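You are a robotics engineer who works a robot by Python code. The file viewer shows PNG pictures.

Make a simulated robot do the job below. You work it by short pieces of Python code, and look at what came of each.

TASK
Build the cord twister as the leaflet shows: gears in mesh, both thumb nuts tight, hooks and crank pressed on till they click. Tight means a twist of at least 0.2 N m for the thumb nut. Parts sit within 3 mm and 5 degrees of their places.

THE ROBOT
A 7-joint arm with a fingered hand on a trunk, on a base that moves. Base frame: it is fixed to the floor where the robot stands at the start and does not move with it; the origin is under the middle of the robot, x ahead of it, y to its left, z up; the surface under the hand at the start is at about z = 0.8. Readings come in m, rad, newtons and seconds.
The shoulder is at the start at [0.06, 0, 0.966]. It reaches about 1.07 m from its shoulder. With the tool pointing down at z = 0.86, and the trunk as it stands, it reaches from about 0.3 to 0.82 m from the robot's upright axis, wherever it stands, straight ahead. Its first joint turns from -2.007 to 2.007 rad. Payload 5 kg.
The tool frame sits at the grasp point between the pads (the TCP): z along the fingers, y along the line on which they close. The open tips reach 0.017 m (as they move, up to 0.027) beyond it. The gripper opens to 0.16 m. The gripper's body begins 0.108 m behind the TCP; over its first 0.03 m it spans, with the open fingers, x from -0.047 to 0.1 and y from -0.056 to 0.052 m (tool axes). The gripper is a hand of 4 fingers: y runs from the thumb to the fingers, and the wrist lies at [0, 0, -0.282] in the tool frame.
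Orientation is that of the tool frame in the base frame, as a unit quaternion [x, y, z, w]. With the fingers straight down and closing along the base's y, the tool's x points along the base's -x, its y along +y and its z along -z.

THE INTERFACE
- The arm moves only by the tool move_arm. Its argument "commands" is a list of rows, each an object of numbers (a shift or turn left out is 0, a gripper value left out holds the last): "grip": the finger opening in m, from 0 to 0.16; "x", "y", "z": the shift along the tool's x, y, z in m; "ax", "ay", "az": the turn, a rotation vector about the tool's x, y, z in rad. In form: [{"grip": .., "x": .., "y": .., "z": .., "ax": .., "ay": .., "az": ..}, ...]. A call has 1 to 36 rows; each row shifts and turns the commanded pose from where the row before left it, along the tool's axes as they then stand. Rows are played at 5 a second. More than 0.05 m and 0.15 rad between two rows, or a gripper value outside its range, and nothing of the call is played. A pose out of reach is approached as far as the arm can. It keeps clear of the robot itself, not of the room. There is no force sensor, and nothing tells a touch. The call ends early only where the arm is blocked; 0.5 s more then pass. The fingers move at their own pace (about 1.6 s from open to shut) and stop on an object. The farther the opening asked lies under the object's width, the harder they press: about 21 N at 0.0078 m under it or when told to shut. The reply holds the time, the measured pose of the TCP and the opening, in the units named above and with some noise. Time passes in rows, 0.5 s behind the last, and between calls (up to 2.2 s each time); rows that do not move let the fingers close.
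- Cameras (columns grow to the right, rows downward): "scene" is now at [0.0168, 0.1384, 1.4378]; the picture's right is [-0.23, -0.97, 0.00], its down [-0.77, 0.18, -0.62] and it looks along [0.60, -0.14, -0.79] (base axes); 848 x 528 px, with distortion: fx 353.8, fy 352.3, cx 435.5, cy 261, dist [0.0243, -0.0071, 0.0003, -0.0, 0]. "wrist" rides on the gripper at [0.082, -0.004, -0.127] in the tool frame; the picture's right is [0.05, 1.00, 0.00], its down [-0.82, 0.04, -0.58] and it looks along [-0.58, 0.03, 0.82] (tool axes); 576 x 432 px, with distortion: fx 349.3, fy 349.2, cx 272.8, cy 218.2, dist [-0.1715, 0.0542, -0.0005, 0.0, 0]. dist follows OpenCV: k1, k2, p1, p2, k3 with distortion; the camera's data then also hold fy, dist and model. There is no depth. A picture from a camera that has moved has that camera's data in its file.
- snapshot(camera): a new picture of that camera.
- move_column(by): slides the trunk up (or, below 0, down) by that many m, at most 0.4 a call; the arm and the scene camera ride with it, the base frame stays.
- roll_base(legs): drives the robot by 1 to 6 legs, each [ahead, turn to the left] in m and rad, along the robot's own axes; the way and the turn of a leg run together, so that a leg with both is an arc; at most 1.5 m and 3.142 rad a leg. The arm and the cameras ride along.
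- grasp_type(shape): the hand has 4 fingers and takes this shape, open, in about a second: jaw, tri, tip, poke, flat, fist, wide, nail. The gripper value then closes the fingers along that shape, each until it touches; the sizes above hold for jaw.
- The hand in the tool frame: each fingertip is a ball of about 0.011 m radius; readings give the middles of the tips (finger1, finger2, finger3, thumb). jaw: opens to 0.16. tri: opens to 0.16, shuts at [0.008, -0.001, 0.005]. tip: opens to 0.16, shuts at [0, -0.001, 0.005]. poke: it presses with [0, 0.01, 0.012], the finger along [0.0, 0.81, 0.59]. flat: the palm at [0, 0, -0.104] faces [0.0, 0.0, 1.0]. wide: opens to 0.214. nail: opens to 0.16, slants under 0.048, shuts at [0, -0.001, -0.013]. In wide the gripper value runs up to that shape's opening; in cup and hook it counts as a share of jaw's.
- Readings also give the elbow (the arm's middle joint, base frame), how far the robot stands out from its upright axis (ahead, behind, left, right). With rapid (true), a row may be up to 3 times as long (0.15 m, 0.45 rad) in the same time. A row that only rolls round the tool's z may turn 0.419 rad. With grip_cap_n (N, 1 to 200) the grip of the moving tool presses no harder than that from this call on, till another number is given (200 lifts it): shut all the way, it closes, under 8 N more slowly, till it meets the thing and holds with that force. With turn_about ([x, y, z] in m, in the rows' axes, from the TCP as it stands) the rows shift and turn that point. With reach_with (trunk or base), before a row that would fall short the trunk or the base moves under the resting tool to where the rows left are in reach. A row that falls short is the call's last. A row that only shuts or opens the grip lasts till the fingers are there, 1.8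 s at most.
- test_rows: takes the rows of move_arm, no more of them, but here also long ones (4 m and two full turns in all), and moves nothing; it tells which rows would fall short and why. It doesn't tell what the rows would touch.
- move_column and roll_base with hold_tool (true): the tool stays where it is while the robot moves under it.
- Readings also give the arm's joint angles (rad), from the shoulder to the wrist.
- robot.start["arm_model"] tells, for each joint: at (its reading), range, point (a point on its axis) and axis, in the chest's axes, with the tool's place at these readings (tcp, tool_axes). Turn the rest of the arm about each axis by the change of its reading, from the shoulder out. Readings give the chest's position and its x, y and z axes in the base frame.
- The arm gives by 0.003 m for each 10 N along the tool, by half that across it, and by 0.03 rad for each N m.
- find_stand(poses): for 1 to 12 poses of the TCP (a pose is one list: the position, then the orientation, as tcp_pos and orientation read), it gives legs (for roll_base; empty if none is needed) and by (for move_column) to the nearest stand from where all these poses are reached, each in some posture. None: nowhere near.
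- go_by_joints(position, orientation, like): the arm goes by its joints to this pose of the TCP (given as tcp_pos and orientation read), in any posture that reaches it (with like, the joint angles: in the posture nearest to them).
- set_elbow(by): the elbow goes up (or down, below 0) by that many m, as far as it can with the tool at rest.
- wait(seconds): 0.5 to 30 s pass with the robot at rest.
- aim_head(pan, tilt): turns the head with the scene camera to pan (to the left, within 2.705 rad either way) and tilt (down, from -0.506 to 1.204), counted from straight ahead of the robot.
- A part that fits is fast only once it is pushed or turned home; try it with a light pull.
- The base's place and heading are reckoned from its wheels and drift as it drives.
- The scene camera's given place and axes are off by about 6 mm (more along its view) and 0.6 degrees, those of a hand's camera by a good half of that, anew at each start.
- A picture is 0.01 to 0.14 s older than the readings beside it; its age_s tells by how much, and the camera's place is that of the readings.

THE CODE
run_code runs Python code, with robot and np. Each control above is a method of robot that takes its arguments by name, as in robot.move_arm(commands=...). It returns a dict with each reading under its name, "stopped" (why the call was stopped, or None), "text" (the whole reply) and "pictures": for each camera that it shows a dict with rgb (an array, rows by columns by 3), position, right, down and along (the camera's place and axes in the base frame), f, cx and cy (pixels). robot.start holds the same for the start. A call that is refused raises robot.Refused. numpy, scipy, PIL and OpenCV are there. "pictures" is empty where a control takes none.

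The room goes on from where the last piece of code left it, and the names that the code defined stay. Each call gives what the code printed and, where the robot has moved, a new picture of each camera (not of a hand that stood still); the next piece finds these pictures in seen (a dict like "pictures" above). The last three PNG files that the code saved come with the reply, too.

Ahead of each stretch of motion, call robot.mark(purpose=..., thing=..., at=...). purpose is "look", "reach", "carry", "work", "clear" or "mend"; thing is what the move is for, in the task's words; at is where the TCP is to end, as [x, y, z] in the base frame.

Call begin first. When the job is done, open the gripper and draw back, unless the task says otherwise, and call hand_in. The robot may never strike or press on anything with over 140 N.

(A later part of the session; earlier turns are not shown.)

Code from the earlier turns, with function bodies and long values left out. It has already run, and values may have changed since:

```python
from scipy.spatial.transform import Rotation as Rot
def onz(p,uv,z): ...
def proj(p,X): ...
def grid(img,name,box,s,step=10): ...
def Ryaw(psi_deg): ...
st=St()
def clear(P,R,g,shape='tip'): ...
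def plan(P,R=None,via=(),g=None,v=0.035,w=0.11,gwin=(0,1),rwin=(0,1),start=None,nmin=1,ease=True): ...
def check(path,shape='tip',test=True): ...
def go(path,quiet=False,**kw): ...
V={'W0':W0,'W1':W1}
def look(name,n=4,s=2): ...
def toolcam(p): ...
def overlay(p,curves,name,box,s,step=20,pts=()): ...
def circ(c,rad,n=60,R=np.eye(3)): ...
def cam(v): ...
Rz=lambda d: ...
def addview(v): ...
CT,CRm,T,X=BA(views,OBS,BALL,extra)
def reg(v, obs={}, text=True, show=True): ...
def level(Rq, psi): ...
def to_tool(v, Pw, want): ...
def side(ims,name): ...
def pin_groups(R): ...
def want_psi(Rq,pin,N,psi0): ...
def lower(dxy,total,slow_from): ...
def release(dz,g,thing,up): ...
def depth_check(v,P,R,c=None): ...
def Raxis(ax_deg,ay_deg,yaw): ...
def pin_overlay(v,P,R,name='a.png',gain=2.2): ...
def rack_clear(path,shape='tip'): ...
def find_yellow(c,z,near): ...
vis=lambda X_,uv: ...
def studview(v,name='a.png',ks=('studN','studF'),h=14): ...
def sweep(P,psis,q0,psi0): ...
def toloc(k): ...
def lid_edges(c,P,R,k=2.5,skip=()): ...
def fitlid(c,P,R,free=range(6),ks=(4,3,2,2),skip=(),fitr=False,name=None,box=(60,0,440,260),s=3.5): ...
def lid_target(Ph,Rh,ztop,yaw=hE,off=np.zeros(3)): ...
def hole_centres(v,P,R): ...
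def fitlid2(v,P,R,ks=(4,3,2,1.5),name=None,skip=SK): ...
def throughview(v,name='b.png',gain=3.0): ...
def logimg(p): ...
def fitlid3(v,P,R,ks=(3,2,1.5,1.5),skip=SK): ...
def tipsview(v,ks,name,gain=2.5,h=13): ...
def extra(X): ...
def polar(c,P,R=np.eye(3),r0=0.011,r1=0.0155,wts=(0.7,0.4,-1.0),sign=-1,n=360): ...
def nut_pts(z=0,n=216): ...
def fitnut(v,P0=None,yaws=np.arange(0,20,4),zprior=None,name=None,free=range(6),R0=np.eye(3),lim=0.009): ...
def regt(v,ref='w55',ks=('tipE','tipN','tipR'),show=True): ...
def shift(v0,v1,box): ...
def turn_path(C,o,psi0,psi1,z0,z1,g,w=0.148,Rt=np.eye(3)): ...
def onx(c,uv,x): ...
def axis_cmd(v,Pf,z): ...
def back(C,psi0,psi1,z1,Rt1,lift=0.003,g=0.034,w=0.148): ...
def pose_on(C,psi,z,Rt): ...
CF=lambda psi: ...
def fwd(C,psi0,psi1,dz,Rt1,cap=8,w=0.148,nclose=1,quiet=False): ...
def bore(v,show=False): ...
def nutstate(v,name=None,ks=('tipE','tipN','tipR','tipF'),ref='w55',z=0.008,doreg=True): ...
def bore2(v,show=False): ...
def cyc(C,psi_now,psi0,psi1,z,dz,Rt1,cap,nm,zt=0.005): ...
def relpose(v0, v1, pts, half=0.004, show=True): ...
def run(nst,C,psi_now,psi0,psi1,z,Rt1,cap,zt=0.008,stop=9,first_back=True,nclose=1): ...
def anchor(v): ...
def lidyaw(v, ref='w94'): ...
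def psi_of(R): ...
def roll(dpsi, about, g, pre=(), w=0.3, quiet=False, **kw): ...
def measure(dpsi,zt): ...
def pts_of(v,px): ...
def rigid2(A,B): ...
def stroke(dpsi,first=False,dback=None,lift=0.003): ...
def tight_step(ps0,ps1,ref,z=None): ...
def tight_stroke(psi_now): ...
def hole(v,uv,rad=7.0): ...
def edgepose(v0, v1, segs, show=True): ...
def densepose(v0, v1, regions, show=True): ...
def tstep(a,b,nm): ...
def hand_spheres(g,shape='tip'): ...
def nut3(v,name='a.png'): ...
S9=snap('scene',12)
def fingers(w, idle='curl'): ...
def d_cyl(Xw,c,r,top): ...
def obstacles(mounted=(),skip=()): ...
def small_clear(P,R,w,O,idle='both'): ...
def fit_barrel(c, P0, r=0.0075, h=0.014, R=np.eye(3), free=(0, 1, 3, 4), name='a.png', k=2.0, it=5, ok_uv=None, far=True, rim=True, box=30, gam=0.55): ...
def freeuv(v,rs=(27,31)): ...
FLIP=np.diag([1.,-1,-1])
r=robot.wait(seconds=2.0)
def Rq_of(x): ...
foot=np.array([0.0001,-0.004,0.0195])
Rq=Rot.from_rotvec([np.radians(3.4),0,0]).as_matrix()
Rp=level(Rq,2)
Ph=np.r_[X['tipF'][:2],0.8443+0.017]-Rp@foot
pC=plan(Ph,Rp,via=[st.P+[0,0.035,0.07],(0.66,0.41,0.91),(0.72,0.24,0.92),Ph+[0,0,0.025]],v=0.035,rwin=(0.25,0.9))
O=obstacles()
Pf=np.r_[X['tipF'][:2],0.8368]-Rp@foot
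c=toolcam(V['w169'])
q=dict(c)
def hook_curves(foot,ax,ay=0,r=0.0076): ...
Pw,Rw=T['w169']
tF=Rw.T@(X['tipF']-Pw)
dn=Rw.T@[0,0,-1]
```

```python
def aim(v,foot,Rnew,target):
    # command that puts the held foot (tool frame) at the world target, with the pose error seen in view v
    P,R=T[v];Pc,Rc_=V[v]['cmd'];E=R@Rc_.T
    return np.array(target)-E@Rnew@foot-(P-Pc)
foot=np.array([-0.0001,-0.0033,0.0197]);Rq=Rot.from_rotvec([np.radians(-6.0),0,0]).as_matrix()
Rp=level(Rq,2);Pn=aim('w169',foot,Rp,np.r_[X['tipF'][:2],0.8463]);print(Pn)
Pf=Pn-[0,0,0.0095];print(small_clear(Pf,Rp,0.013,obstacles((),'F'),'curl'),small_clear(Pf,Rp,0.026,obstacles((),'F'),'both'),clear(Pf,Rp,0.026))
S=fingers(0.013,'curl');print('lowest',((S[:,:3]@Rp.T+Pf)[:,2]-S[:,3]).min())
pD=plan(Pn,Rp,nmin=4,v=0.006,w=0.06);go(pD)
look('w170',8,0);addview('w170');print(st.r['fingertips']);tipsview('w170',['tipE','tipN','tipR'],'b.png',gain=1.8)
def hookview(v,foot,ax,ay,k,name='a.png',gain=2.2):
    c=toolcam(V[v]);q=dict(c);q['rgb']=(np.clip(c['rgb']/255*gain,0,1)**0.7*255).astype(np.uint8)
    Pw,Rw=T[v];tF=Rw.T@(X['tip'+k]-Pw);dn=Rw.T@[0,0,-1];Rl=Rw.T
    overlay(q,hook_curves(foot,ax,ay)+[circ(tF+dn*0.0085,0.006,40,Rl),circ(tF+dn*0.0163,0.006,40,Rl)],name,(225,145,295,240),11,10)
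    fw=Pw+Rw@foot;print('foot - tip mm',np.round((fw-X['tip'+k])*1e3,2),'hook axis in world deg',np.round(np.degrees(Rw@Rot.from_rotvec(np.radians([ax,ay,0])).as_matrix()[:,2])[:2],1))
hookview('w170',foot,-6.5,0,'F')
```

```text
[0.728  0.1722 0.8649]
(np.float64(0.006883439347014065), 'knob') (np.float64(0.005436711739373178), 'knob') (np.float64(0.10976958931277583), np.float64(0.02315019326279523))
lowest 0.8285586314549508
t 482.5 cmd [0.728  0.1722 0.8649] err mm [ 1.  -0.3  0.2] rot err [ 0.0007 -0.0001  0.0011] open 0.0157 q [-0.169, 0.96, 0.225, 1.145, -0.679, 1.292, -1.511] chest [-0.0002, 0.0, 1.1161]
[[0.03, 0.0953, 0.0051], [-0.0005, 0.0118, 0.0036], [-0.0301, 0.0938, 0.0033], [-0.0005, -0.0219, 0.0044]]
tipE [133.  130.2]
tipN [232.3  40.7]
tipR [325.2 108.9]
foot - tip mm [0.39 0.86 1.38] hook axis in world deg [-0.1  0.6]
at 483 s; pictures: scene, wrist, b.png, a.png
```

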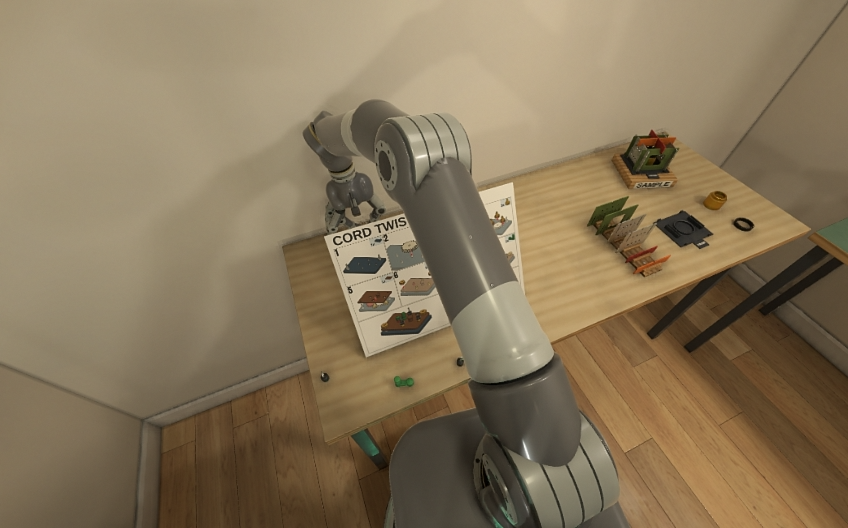

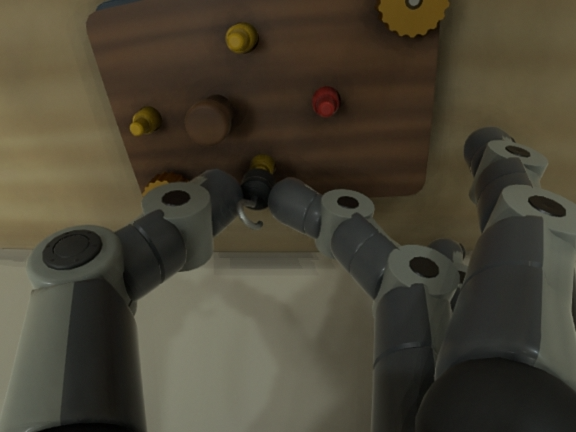

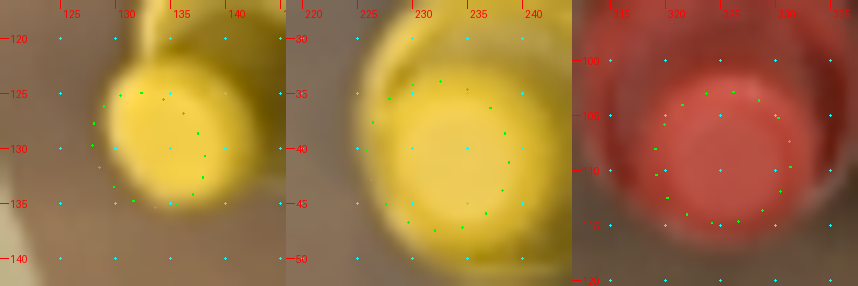

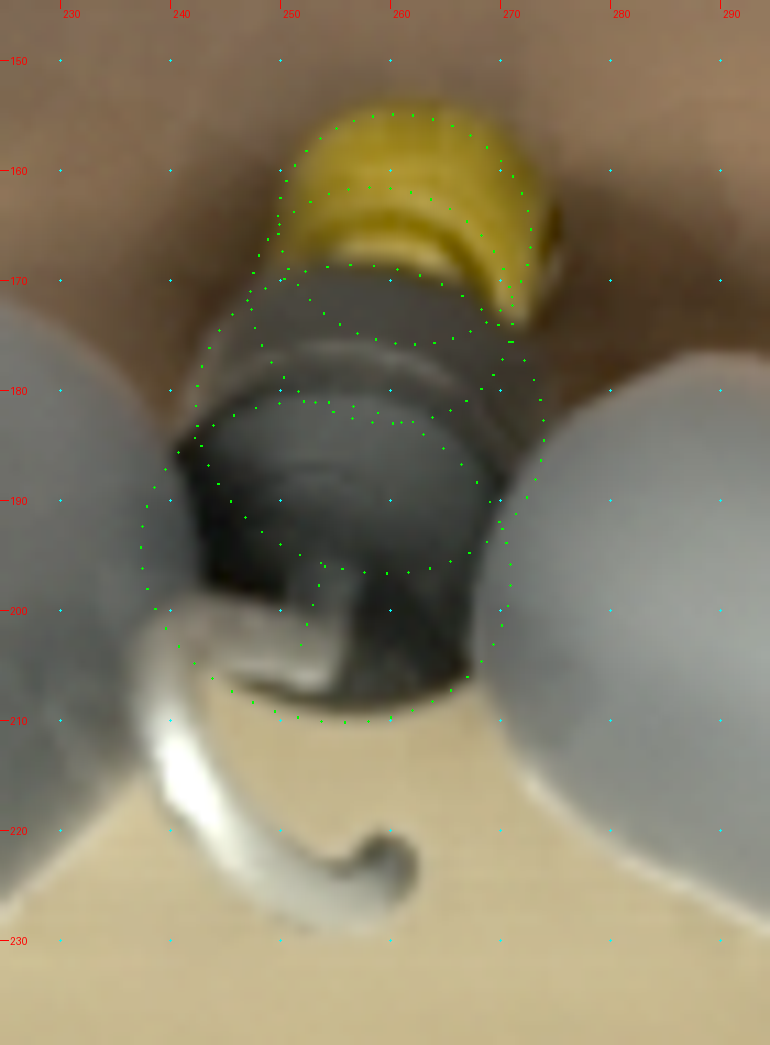

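```python
reg('w170',{'tipE':np.array([135.2,129.4]),'tipN':np.array([234.8,40.8]),'tipR':np.array([325.4,109.0])},text=False)
hookview('w170',foot,-6.0,0,'F')
```

```text
reg ['tipE', 'tipN', 'tipR'] shift mm [-0.28 -0.36  1.46 -0.35  0.34  1.77] res [-0.   0.1 -0.6  0.2  0.6 -0.3] pose-cmd [ 0.21 -0.4   1.59]
foot - tip mm [0.11 0.5  2.84] hook axis in world deg [-0.1  0. ]
at 483 s; pictures: a.png
```

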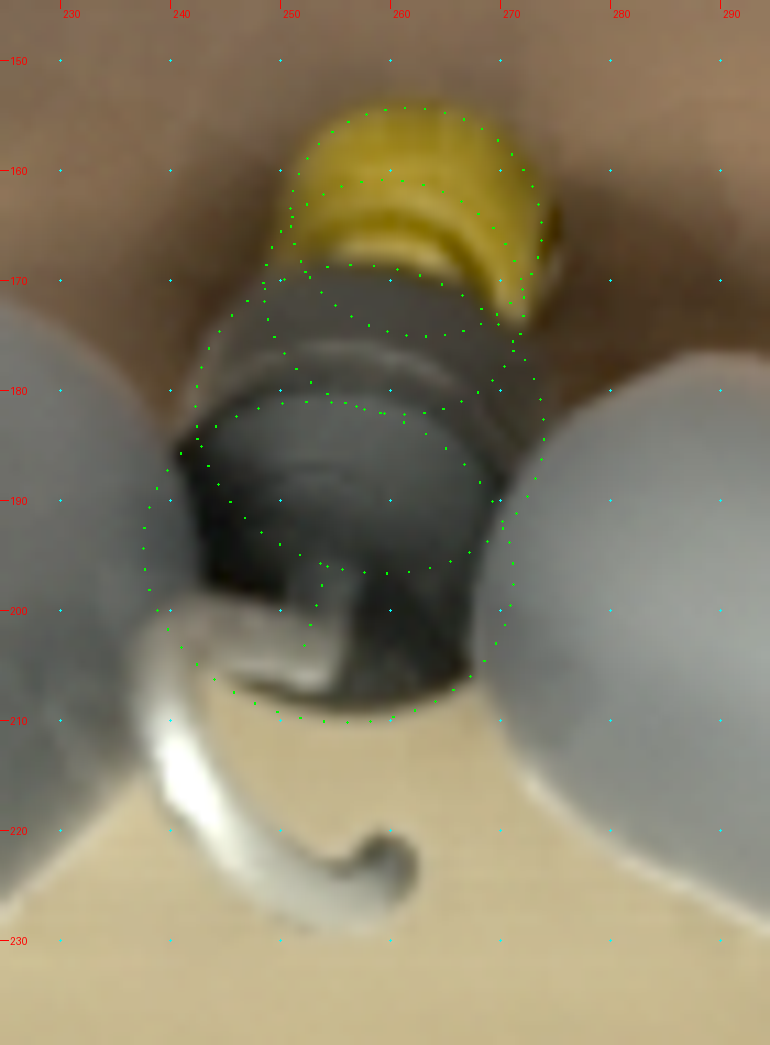

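```python
lower((-0.0001,-0.0003),0.007,0.001)
look('w171',8,0);addview('w171');print(st.r['fingertips'])
PT=[(X[k],0.005) for k in ('tipE','tipN','tipR')]+[(np.array([0.7014,0.1415,0.85]),0.012),(X['studN'],0.005)]
relpose('w170','w171',PT);hookview('w171',foot,-6.0,0,'F')
```

```text
t 483.6 cmd [0.7279 0.1719 0.8579] err mm [1.8 0.3 0.8] rot err [ 0.0007 -0.0001  0.0011] open 0.0157 q [-0.169, 0.97, 0.223, 1.147, -0.677, 1.278, -1.504] chest [0.0, 0.0001, 1.1161]
[[0.03, 0.0953, 0.0051], [-0.0005, 0.0118, 0.0036], [-0.0301, 0.0938, 0.0033], [-0.0005, -0.0219, 0.0044]]
w170 w171 4 moved mm [ 0.22 -0.38 -7.74] cmd [-0.1 -0.3 -7. ] turn [ 0.0016 -0.0001 -0.0011] res [ 0.1 -0.1  0.1 -0.1 -0.  -0.1 -0.2  0.3]
foot - tip mm [ 0.32  0.15 -4.9 ] hook axis in world deg [-0.1  0.1]
at 484 s; pictures: scene, wrist, a.png
```

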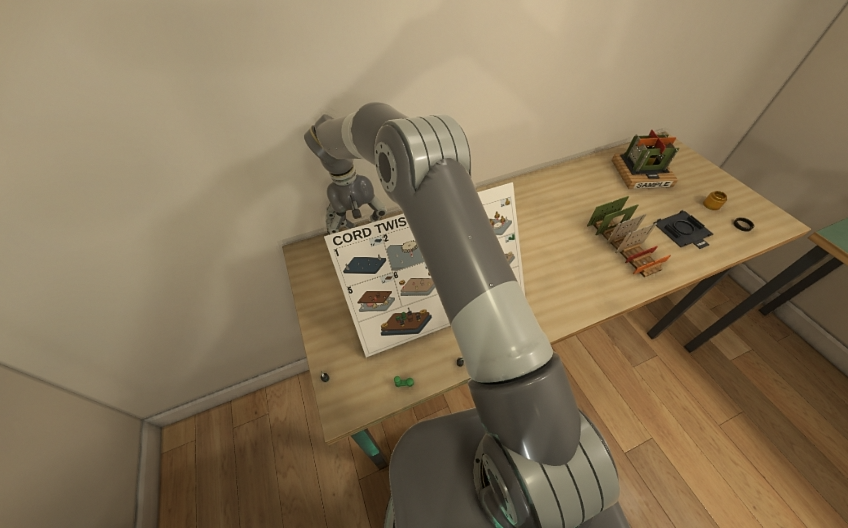

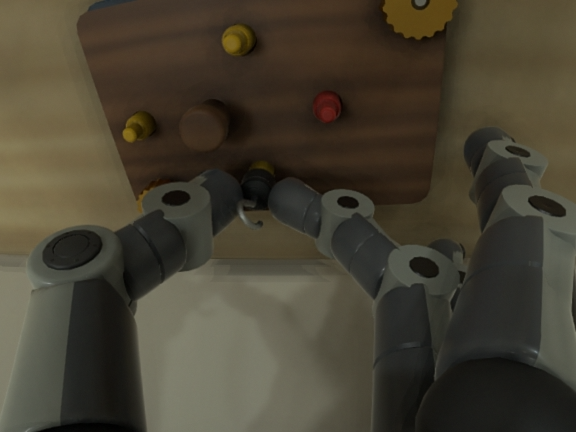

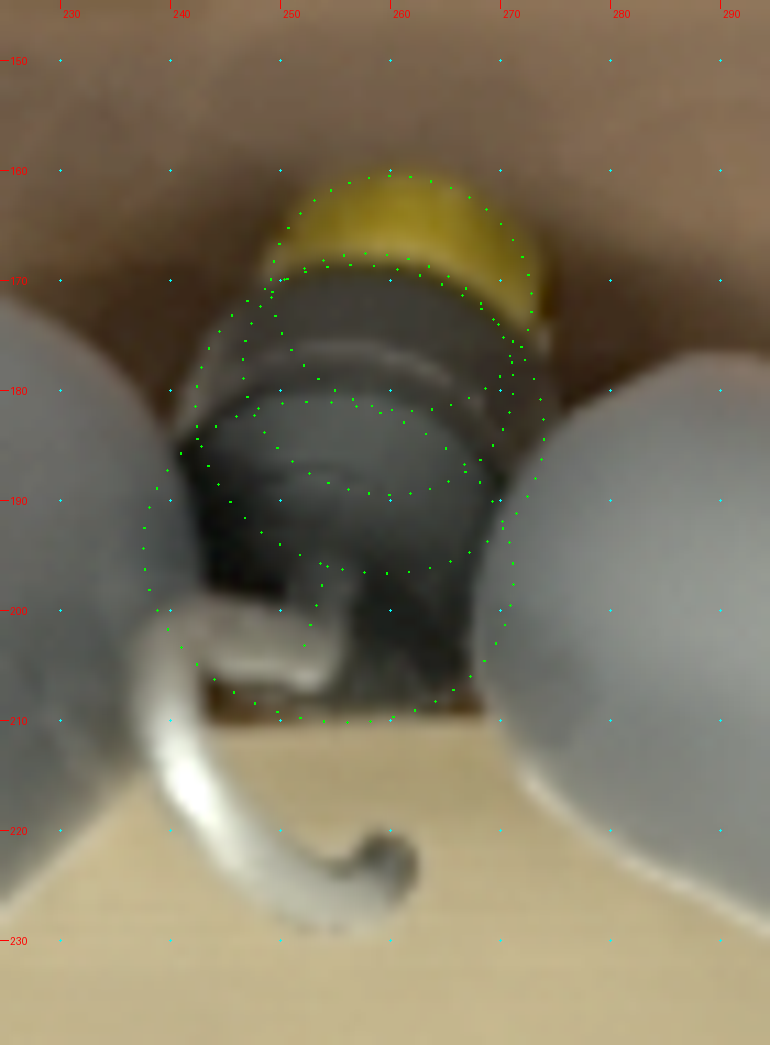

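```python
robot.mark(purpose='work',thing='hook',at=[float(x) for x in st.P-[0,0,0.007]])
P0=st.P.copy()
go([(P0-[0,0,z],st.R,0.0) for z in (0.0015,0.003,0.0045,0.006,0.007)],grip_cap_n=15)
look('w172',8,0);addview('w172');print(st.r['fingertips'])
relpose('w171','w172',PT);hookview('w172',foot,-6.0,0,'F')
```

```text
t 484.7 cmd [0.7279 0.1719 0.8509] err mm [ 2.  -1.7  4.8] rot err [ 0.0006 -0.0001  0.0012] open 0.0146 q [-0.171, 0.976, 0.223, 1.147, -0.679, 1.272, -1.499] chest [0.0001, 0.0003, 1.116]
[[0.03, 0.0953, 0.0051], [-0.0002, 0.0101, 0.0038], [-0.0296, 0.0955, 0.0033], [0.0003, -0.0205, 0.0035]]
w171 w172 4 moved mm [ 0.15 -0.14 -2.33] cmd [ 0.  0. -7.] turn [-0.0015  0.0001 -0.0002] res [-0.  -0.2 -0.1  0.2  0.1 -0.1 -0.   0.1]
foot - tip mm [ 0.47 -0.02 -7.23] hook axis in world deg [-0.1  0.1]
at 485 s; pictures: scene, wrist, a.png
```

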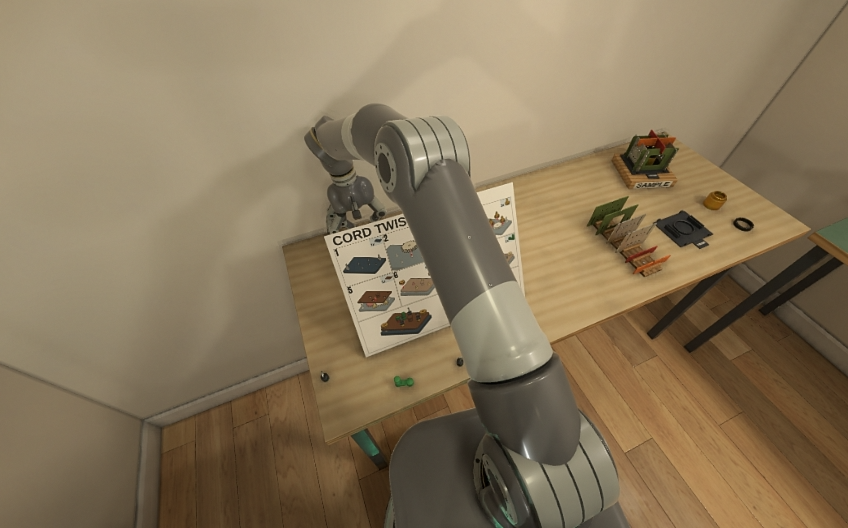

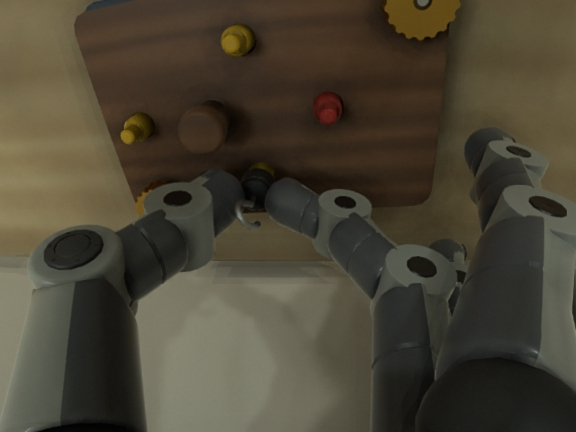

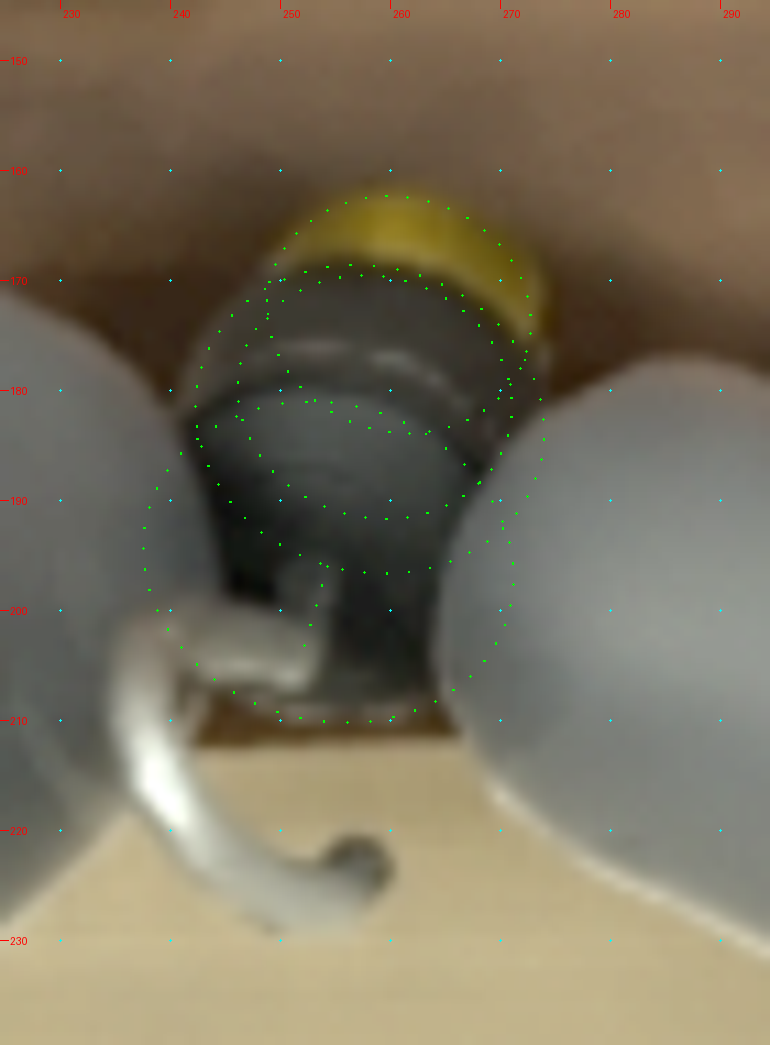

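```python
P0=st.P.copy()
go([(P0-[0,0,z],st.R,0.0) for z in (0.0015,0.003)])
look('w173',8,0);addview('w173');print(st.r['fingertips'])
relpose('w172','w173',PT);hookview('w173',foot,-6.0,0,'F')
```

```text
t 485.4 cmd [0.7279 0.1719 0.8479] err mm [ 0.1 -0.1  6.7] rot err [-0.0033 -0.0041  0.0034] open 0.0147 q [-0.173, 0.977, 0.222, 1.147, -0.679, 1.269, -1.497] chest [-0.0004, 0.0001, 1.116]
[[0.03, 0.0953, 0.0051], [-0.0007, 0.0107, 0.0047], [-0.0296, 0.0955, 0.0033], [0.0003, -0.0205, 0.0035]]
w172 w173 4 moved mm [ 0.07 -0.15 -0.61] cmd [ 0.  0. -3.] turn [-0.0018 -0.005   0.0003] res [ 0.  -0.  -0.1 -0.   0.   0.1  0.  -0. ]
foot - tip mm [ 0.64 -0.2  -7.83] hook axis in world deg [ 0.2 -0. ]
at 485 s; pictures: scene, wrist, a.png
```

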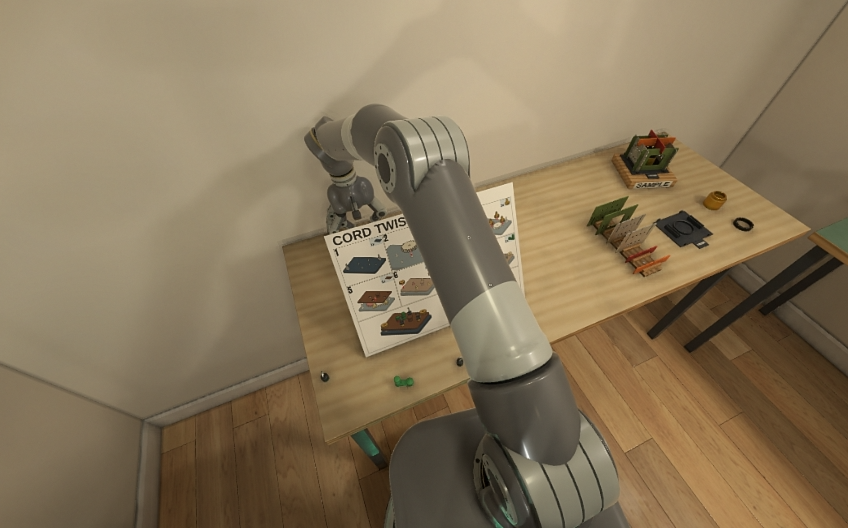

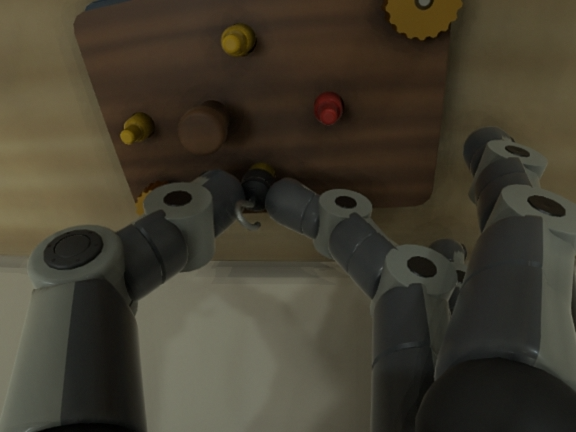

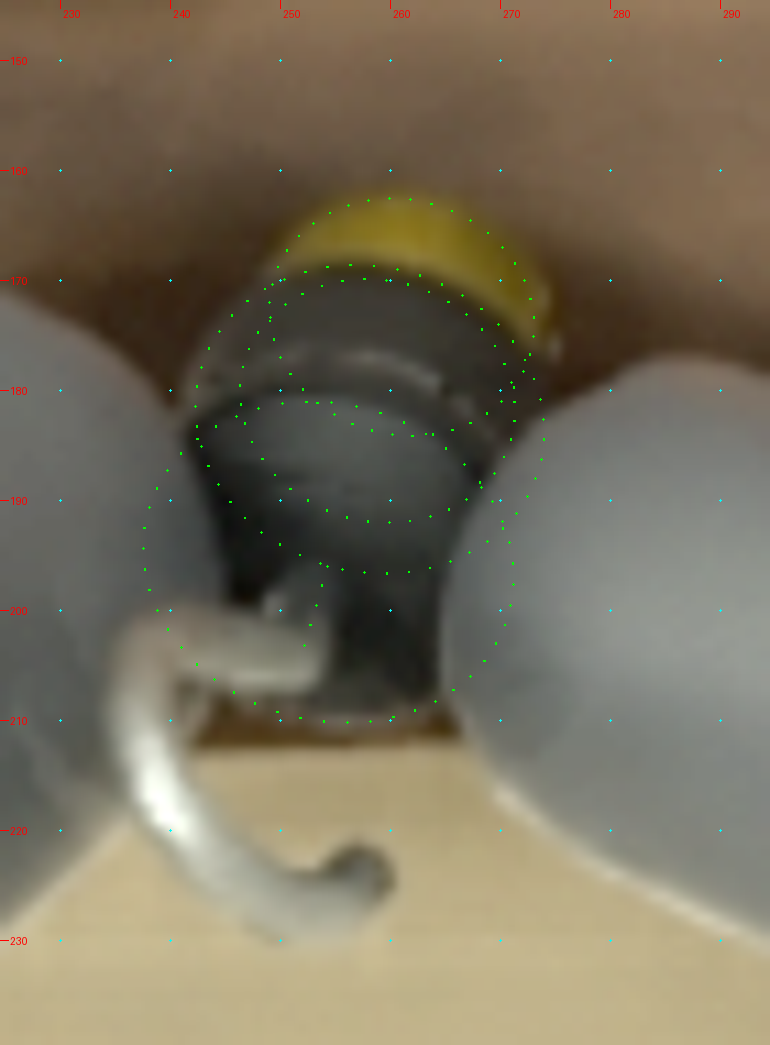

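```python
Rl=Ryaw(2);P1=aim('w171',np.array([0.0002,-0.001,0.0]),Rl,np.r_[X['tipF'][:2]+[0.0002,0],0.8508]);print(P1)
print(small_clear(P1,Rl,0.022,obstacles((),'F'),'both'),small_clear(P1,Rl,0.014,obstacles((),'F'),'curl'))
go([(st.P+[0,0,0.005],st.R,0.022)],grip_cap_n=200,quiet=True)
go([(st.P,st.R,0.022)]+plan(P1,Rl,nmin=2,w=0.06,ease=False),quiet=True)
go([(P1,Rl,0.0)],grip_cap_n=6)
look('w174',8,0);addview('w174');print(st.r['fingertips'])
go([(P1+[0,0,z],Rl,0.0) for z in (0.0012,0.0025)])
look('w175',8,0);addview('w175');print(st.r['fingertips']);relpose('w174','w175',PT)
def pair(vs,box=(230,145,295,240),s=8,gain=2.2,name='a.png'):
    side([grid((np.clip(V[v]['rgb']/255*gain,0,1)**0.7*255).astype(np.uint8),None,box,s,10) for v in vs],name)
pair(['w174','w175'])
```

```text
[0.7282 0.1674 0.85  ]
(np.float64(0.004350417431999681), 'knob') (np.float64(0.00442243300910064), 'knob')
t 487.8 cmd [0.7282 0.1674 0.85  ] err mm [ 1.3 -0.4  0.4] rot err [-0.006  -0.0001  0.0031] open 0.016 q [-0.089, 0.965, 0.281, 1.189, -0.606, 1.204, -1.543] chest [0.0005, -0.0004, 1.1159]
[[0.0305, 0.1242, -0.015], [-0.0008, 0.0201, 0.0056], [-0.0298, 0.1246, -0.0139], [0.0002, -0.0175, 0.0037]]
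t 488.7 cmd [0.7282 0.1674 0.8525] err mm [-0.  -0.3 -0.2] rot err [-0.006   0.0019  0.0031] open 0.0164 q [-0.089, 0.963, 0.281, 1.189, -0.606, 1.208, -1.545] chest [0.0007, -0.0004, 1.1158]
[[0.0303, 0.107, -0.0018], [-0.0001, 0.0172, 0.0047], [-0.0307, 0.1073, -0.002], [-0.0002, -0.018, 0.0034]]
w174 w175 4 moved mm [-0.07  0.24  0.97] cmd [0.  0.  2.5] turn [0.0022 0.0007 0.0003] res [ 0.1  0.1 -0.  -0.   0.   0.1 -0.  -0.1]
at 489 s; pictures: scene, wrist, a.png
```

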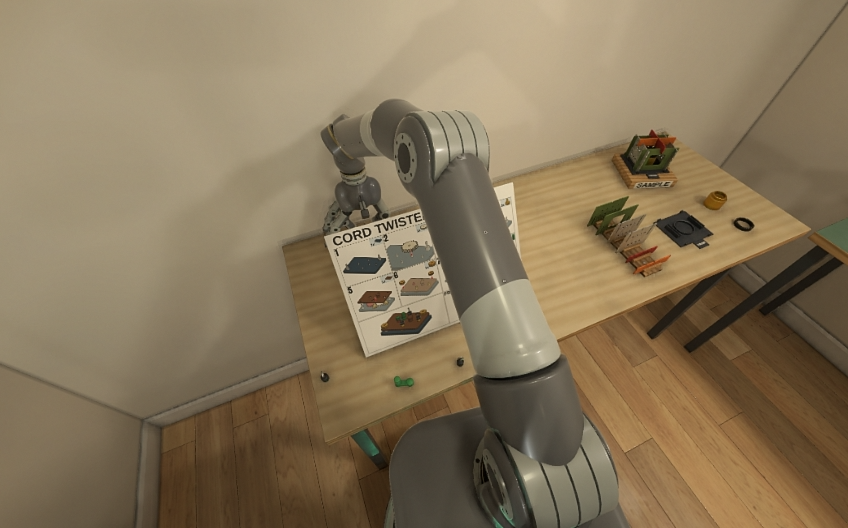

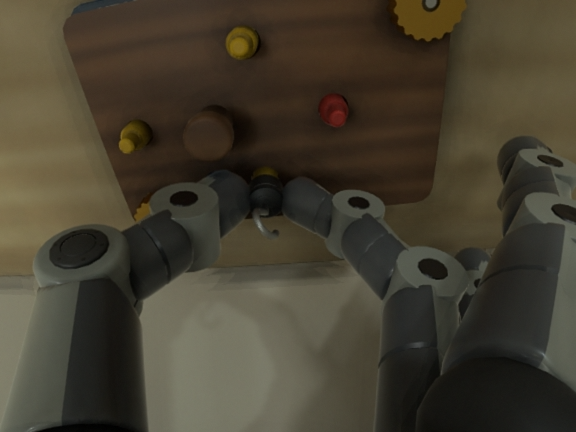

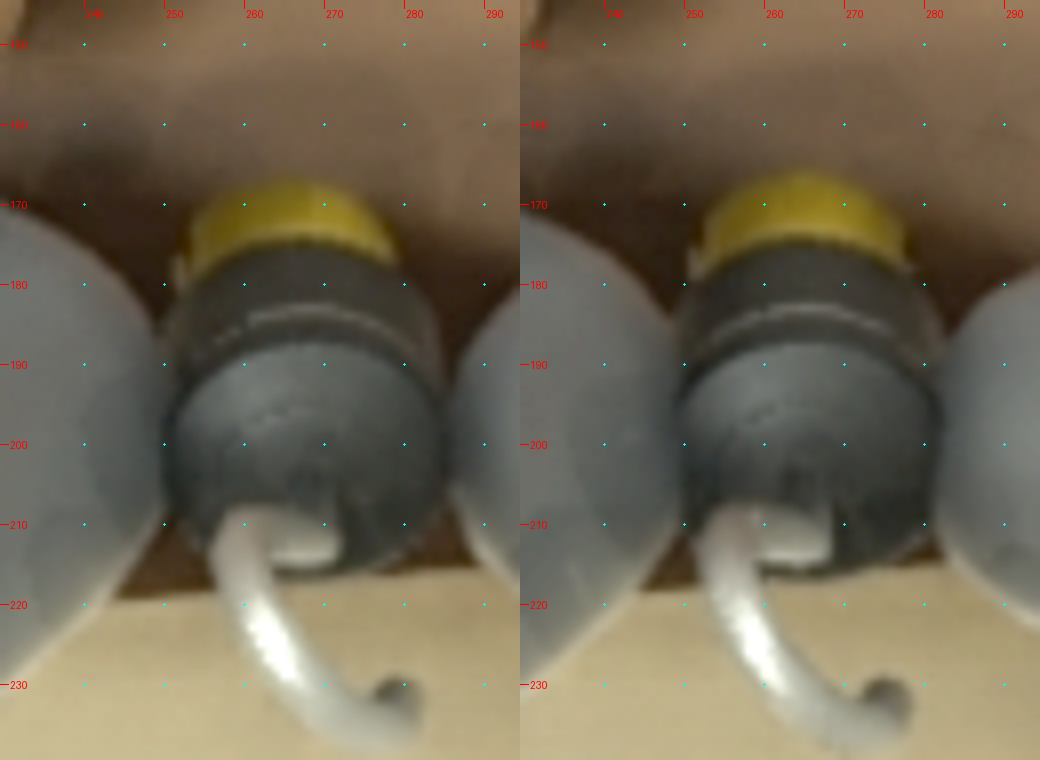

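```python
go([(P1+[0,0,z],Rl,0.0) for z in (0.0038,0.005)])
look('w176',8,0);addview('w176');print(st.r['fingertips']);relpose('w175','w176',PT)
pair(['w175','w176'])
```

```text
t 489.3 cmd [0.7282 0.1674 0.855 ] err mm [ 0.7 -0.8 -2.1] rot err [-0.006   0.0019  0.0031] open 0.0163 q [-0.089, 0.962, 0.281, 1.189, -0.606, 1.21, -1.546] chest [0.0008, -0.0004, 1.1158]
[[0.0299, 0.0967, 0.0046], [-0.0001, 0.0172, 0.0047], [-0.0294, 0.0982, 0.0043], [-0.0002, -0.018, 0.0034]]
w175 w176 4 moved mm [ 0.1  -0.16  1.01] cmd [0.  0.  2.5] turn [-0.0009  0.0007 -0.0002] res [-0.   0.  -0.1 -0.   0.   0.1  0.1 -0.2]
at 489 s; pictures: scene, wrist, a.png
```

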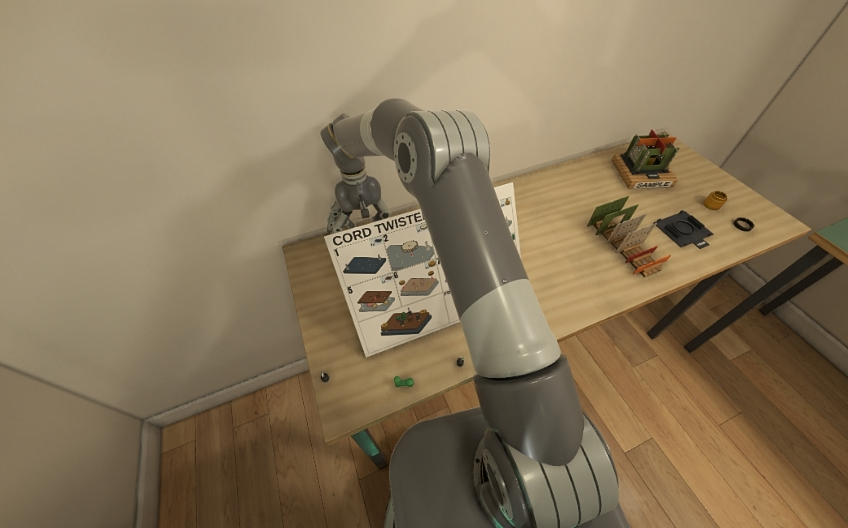

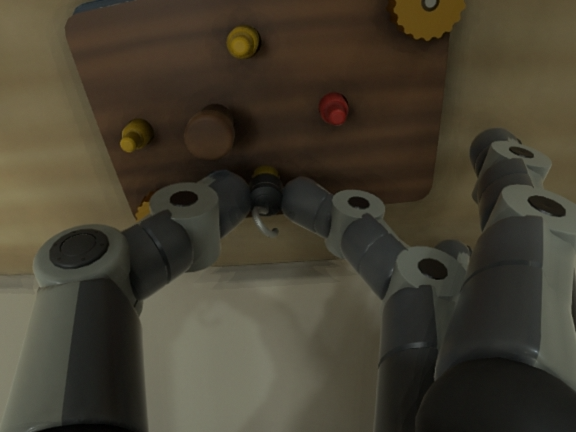

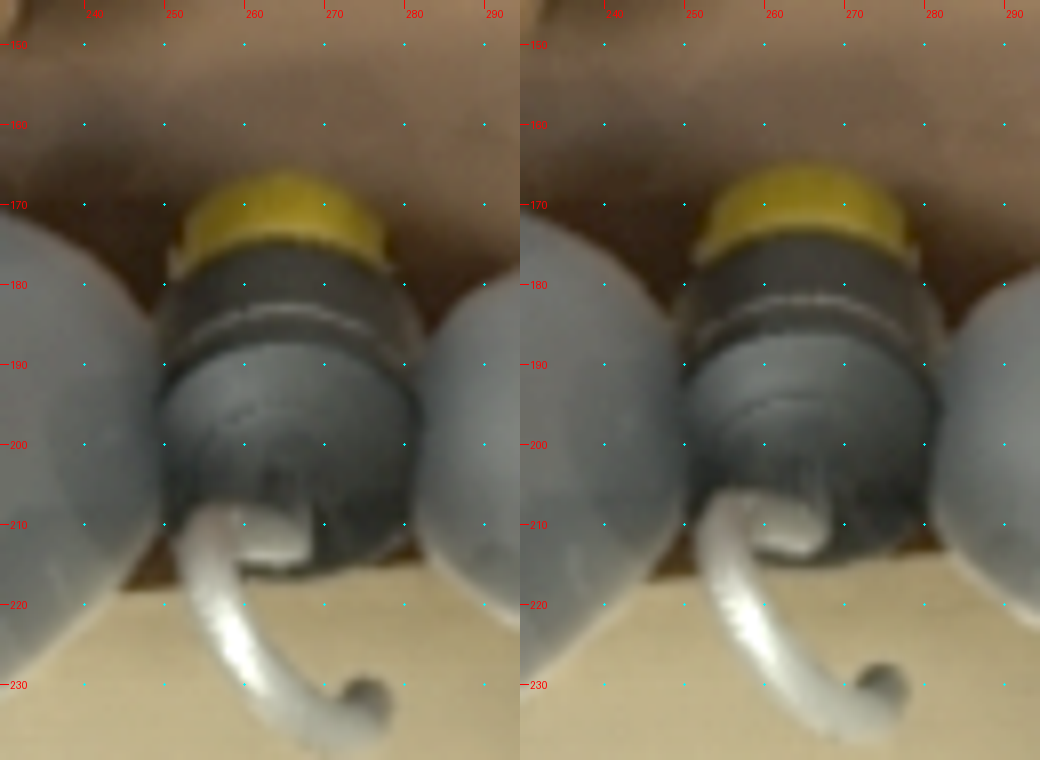

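```python
off=proj(S9,np.array([0.4901,0.3049,0.8065]))-np.array([324.8,320.6]);print(off)
h2=onz(S9,np.array([324.4,377.0])+off,0.8065);print(h2,onz(S9,np.array([459.6,362.])+off,0.8065))
hov=np.array([h2[0],h2[1],0.858]);Rh=Ryaw(35)
P0=P1+[0,0,0.002];top=P0+[0,0,0.044]
pA=plan(top,Rl,g=0.028,start=(P0,Rl,0.028),v=0.02,ease=False)+plan(hov,Rh,via=[top+[0,0.005,0.03],(0.72,0.42,0.93),(0.42,0.39,0.93),hov+[0,0.005,0.04]],g=0.036,v=0.04,rwin=(0.3,0.95),start=(top,Rl,0.028),ease=False)
# slow the last rows
last=pA[-3];pA=pA[:-2]+plan(hov,Rh,g=0.036,start=last,v=0.025,nmin=4)
O=obstacles('F');print([int(clear(p,r_,g)[0]*1e3) for p,r_,g in pA],[round(small_clear(p,r_,0.028,O,'both')[0]*1e3) for p,r_,g in pA])
check(pA,'tip',False)
```

```text
[0.788  0.7642]
[0.3473 0.3116 0.8065] [0.3109 0.0104 0.8065]
[102, 94, 88, 81, 70, 53, 42, 41, 51, 48, 52, 61, 68, 70, 67, 62, 57, 55] [5, 5, 10, 14, 36, 61, 67, 80, 73, 60, 54, 48, 42, 42, 40, 38, 38, 38]
rows 18 min clear leaf,wall,arm,-ikerr [ 0.0412  0.0261  0.1097 -0.    ] q end [-0.39  0.45  0.5   2.2  -0.56  0.67 -1.18] q7 range [-1.58 -1.18]
at 489 s; pictures: none, as the robot has not moved
```

```python
robot.mark(purpose='clear',thing='hook',at=[float(x) for x in top])
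go([(P0,Rl,0.0),(P0,Rl,0.028)],grip_cap_n=200)
look('w177',8,0);addview('w177');print(st.r['fingertips'])
assert st.r['opening']>0.024
go(pA[:3],quiet=True);look('w178',4,2)
robot.mark(purpose='reach',thing='hook',at=[float(h2[0]),float(h2[1]),0.818])
go(pA[3:]);look('w179',8,0);addview('w179')
xh=fit_barrel(cam('w179'),[h2[0],h2[1],0.7993],0.0078,0.012,k=5,free=(0,1))
```

```text
t 491.0 cmd [0.7282 0.1674 0.852 ] err mm [ 0.6 -0.3  0. ] rot err [-0.006  -0.0001  0.0031] open 0.0259 q [-0.089, 0.963, 0.281, 1.187, -0.606, 1.208, -1.545] chest [0.0005, -0.0004, 1.1159]
[[0.0293, 0.1239, -0.0144], [-0.0001, 0.0249, 0.0071], [-0.0298, 0.1233, -0.0138], [0.0002, -0.0261, 0.0035]]
t 495.4 cmd [0.3473 0.3116 0.858 ] err mm [1.  0.5 0.4] rot err [ 0.0024 -0.0076  0.0048] open 0.0347 q [-0.389, 0.445, 0.492, 2.203, -0.562, 0.661, -1.182] chest [0.0003, -0.0003, 1.1159]
foot mm [348.56 310.99 799.3 ] r 7.8 h 12.0 tilt deg [0. 0.] n [33, 28, 21] rms 0.22
at 495 s; pictures: scene, wrist, w178.png, a.png
```

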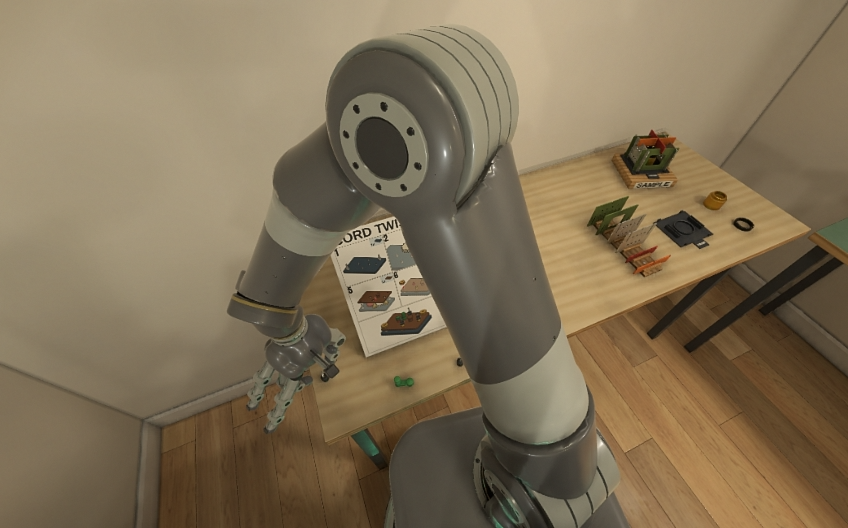

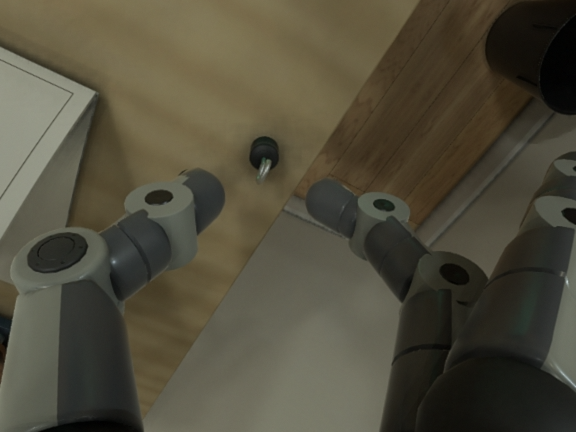

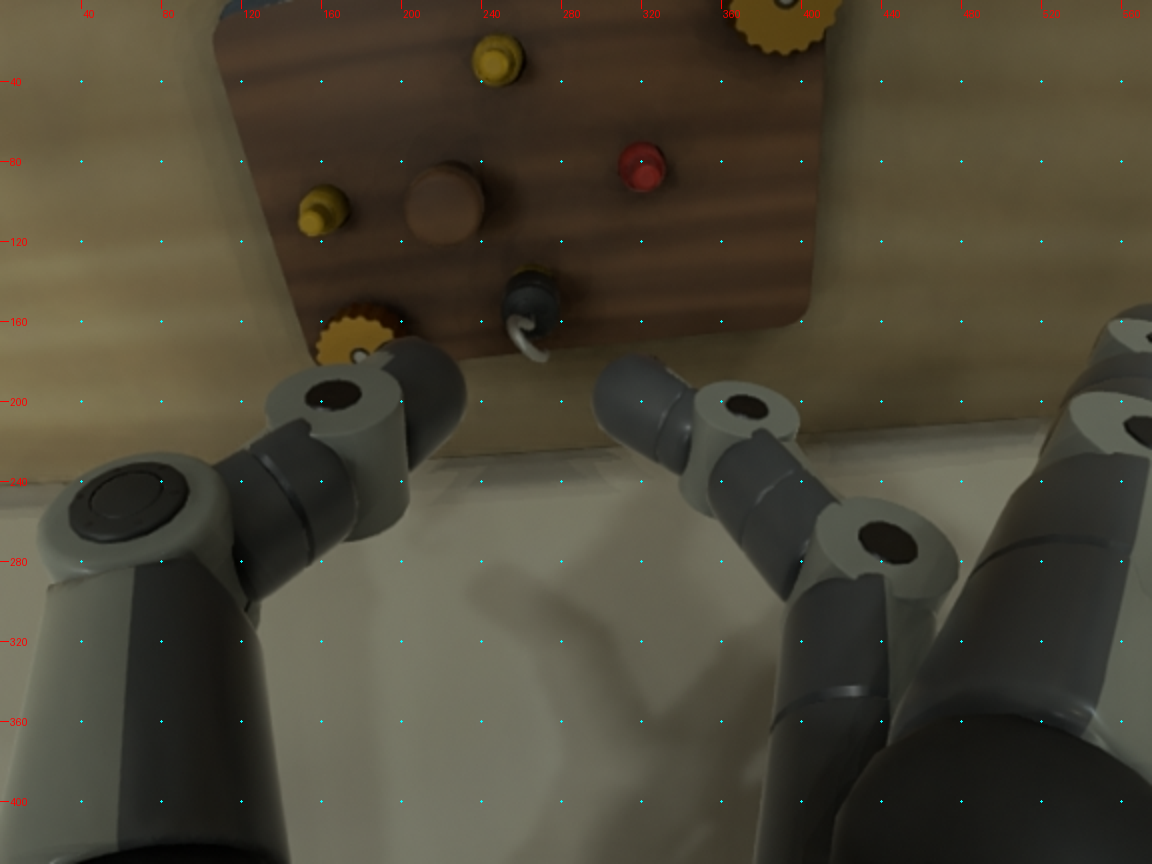

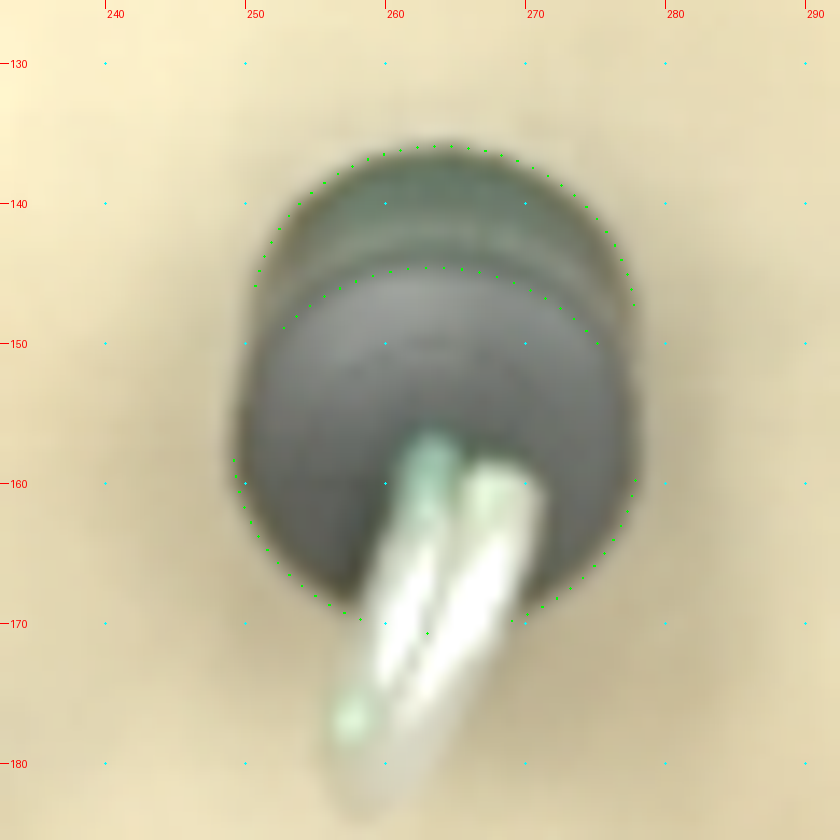

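```python
Pg=to_tool('w179',xh[:3],[0.0002,-0.0016,0.0225]);print(Pg)
pB=plan(Pg,Rh,via=[(Pg[0],Pg[1],0.845)],g=0.024,nmin=4,v=0.015)
go(pB);look('w180',8,0);addview('w180')
xh2=fit_barrel(cam('w180'),xh[:3],0.0078,0.012,box=40,free=(0,1),ok_uv=freeuv('w180',(26,31)))
print(T['w180'][1].T@(xh2[:3]-T['w180'][0]),st.r['fingertips'])
```

```text
[0.3474 0.3119 0.8215]
t 496.7 cmd [0.3474 0.3119 0.8215] err mm [1.6 0.1 1.1] rot err [-0.0013 -0.0025  0.0004] open 0.024 q [-0.44, 0.525, 0.433, 2.201, -0.609, 0.578, -1.098] chest [0.0004, -0.0004, 1.1159]
foot mm [348.56 310.78 799.3 ] r 7.8 h 12.0 tilt deg [0. 0.] n [33, 29, 21] rms 0.24
[-0.     -0.0012  0.0227] [[0.0303, 0.1243, -0.0147], [-0.0002, 0.0215, 0.0057], [-0.0305, 0.1197, -0.0096], [0.0005, -0.0235, 0.0029]]
at 497 s; pictures: scene, wrist, a.png
```

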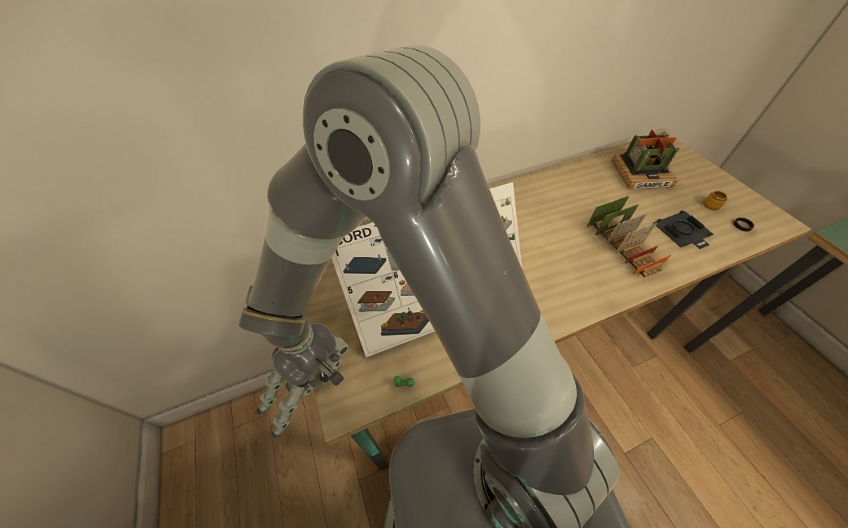

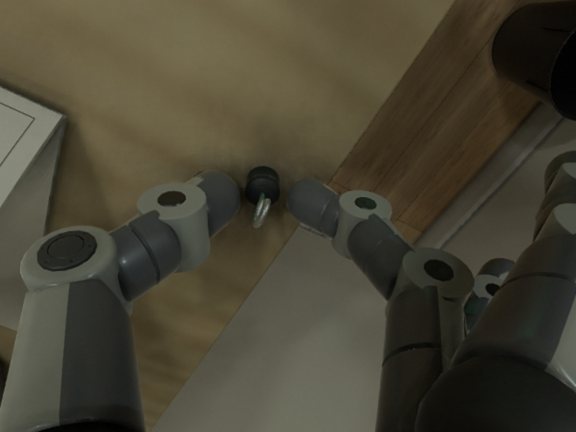

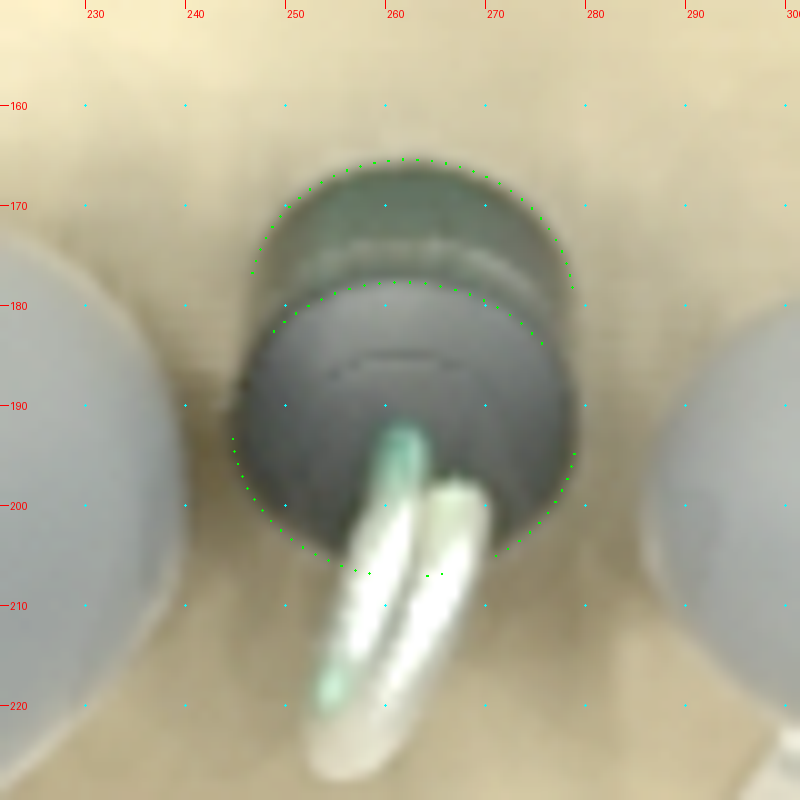

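```python
Pg=to_tool('w180',xh2[:3],[0.0001,-0.0015,0.0188]);print(Pg,st.P)
go([((st.P+Pg)/2,st.R,0.022),(Pg,st.R,0.019)],quiet=True)
go([(Pg,st.R,0.0)],grip_cap_n=6)
look('w181',8,0);addview('w181');print(st.r['fingertips'])
robot.mark(purpose='carry',thing='hook',at=[float(X['tipE'][0]),float(X['tipE'][1]),0.857])
go([(st.P+[0,0,0.002],st.R,0.0),(st.P+[0,0,0.006],st.R,0.0)])
look('w182',8,0);addview('w182');print(st.r['fingertips'])
xt=fit_barrel(toolcam(V['w182']),[0,-0.002,0.0195],0.0078,0.012,R=FLIP,free=(0,1,5,6),ok_uv=freeuv('w182',(24,29)),box=45,k=3)
pair(['w180','w181','w182'],box=(232,155,292,240),s=7,gain=1.8,name='b.png')
```

```text
[0.3473 0.3122 0.8177] [0.3474 0.3119 0.8215]
t 498.6 cmd [0.3473 0.3122 0.8177] err mm [0.2 0.2 1.1] rot err [ 0.0031 -0.0032  0.0029] open 0.0093 q [-0.443, 0.532, 0.429, 2.201, -0.613, 0.569, -1.091] chest [0.0003, -0.0003, 1.1159]
[[0.0308, 0.1242, -0.0139], [0.0008, 0.0172, 0.0075], [-0.0301, 0.1228, -0.012], [0.0004, -0.0183, 0.004]]
t 499.5 cmd [0.3473 0.3122 0.8237] err mm [ 0.8 -0.9  0. ] rot err [ 0.0012 -0.0038  0.0029] open 0.0094 q [-0.436, 0.522, 0.436, 2.201, -0.607, 0.581, -1.103] chest [0.0005, -0.0003, 1.1159]
[[0.0295, 0.1041, -0.0002], [-0.0001, 0.0148, 0.0063], [-0.03, 0.1077, -0.0006], [0.0004, -0.0183, 0.004]]
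foot mm [ 0.27  0.11 19.5 ] r 7.8 h 12.0 tilt deg [-1.4  0.1] n [33, 13, 20] rms 0.26
at 499 s; pictures: scene, wrist, a.png, b.png
```

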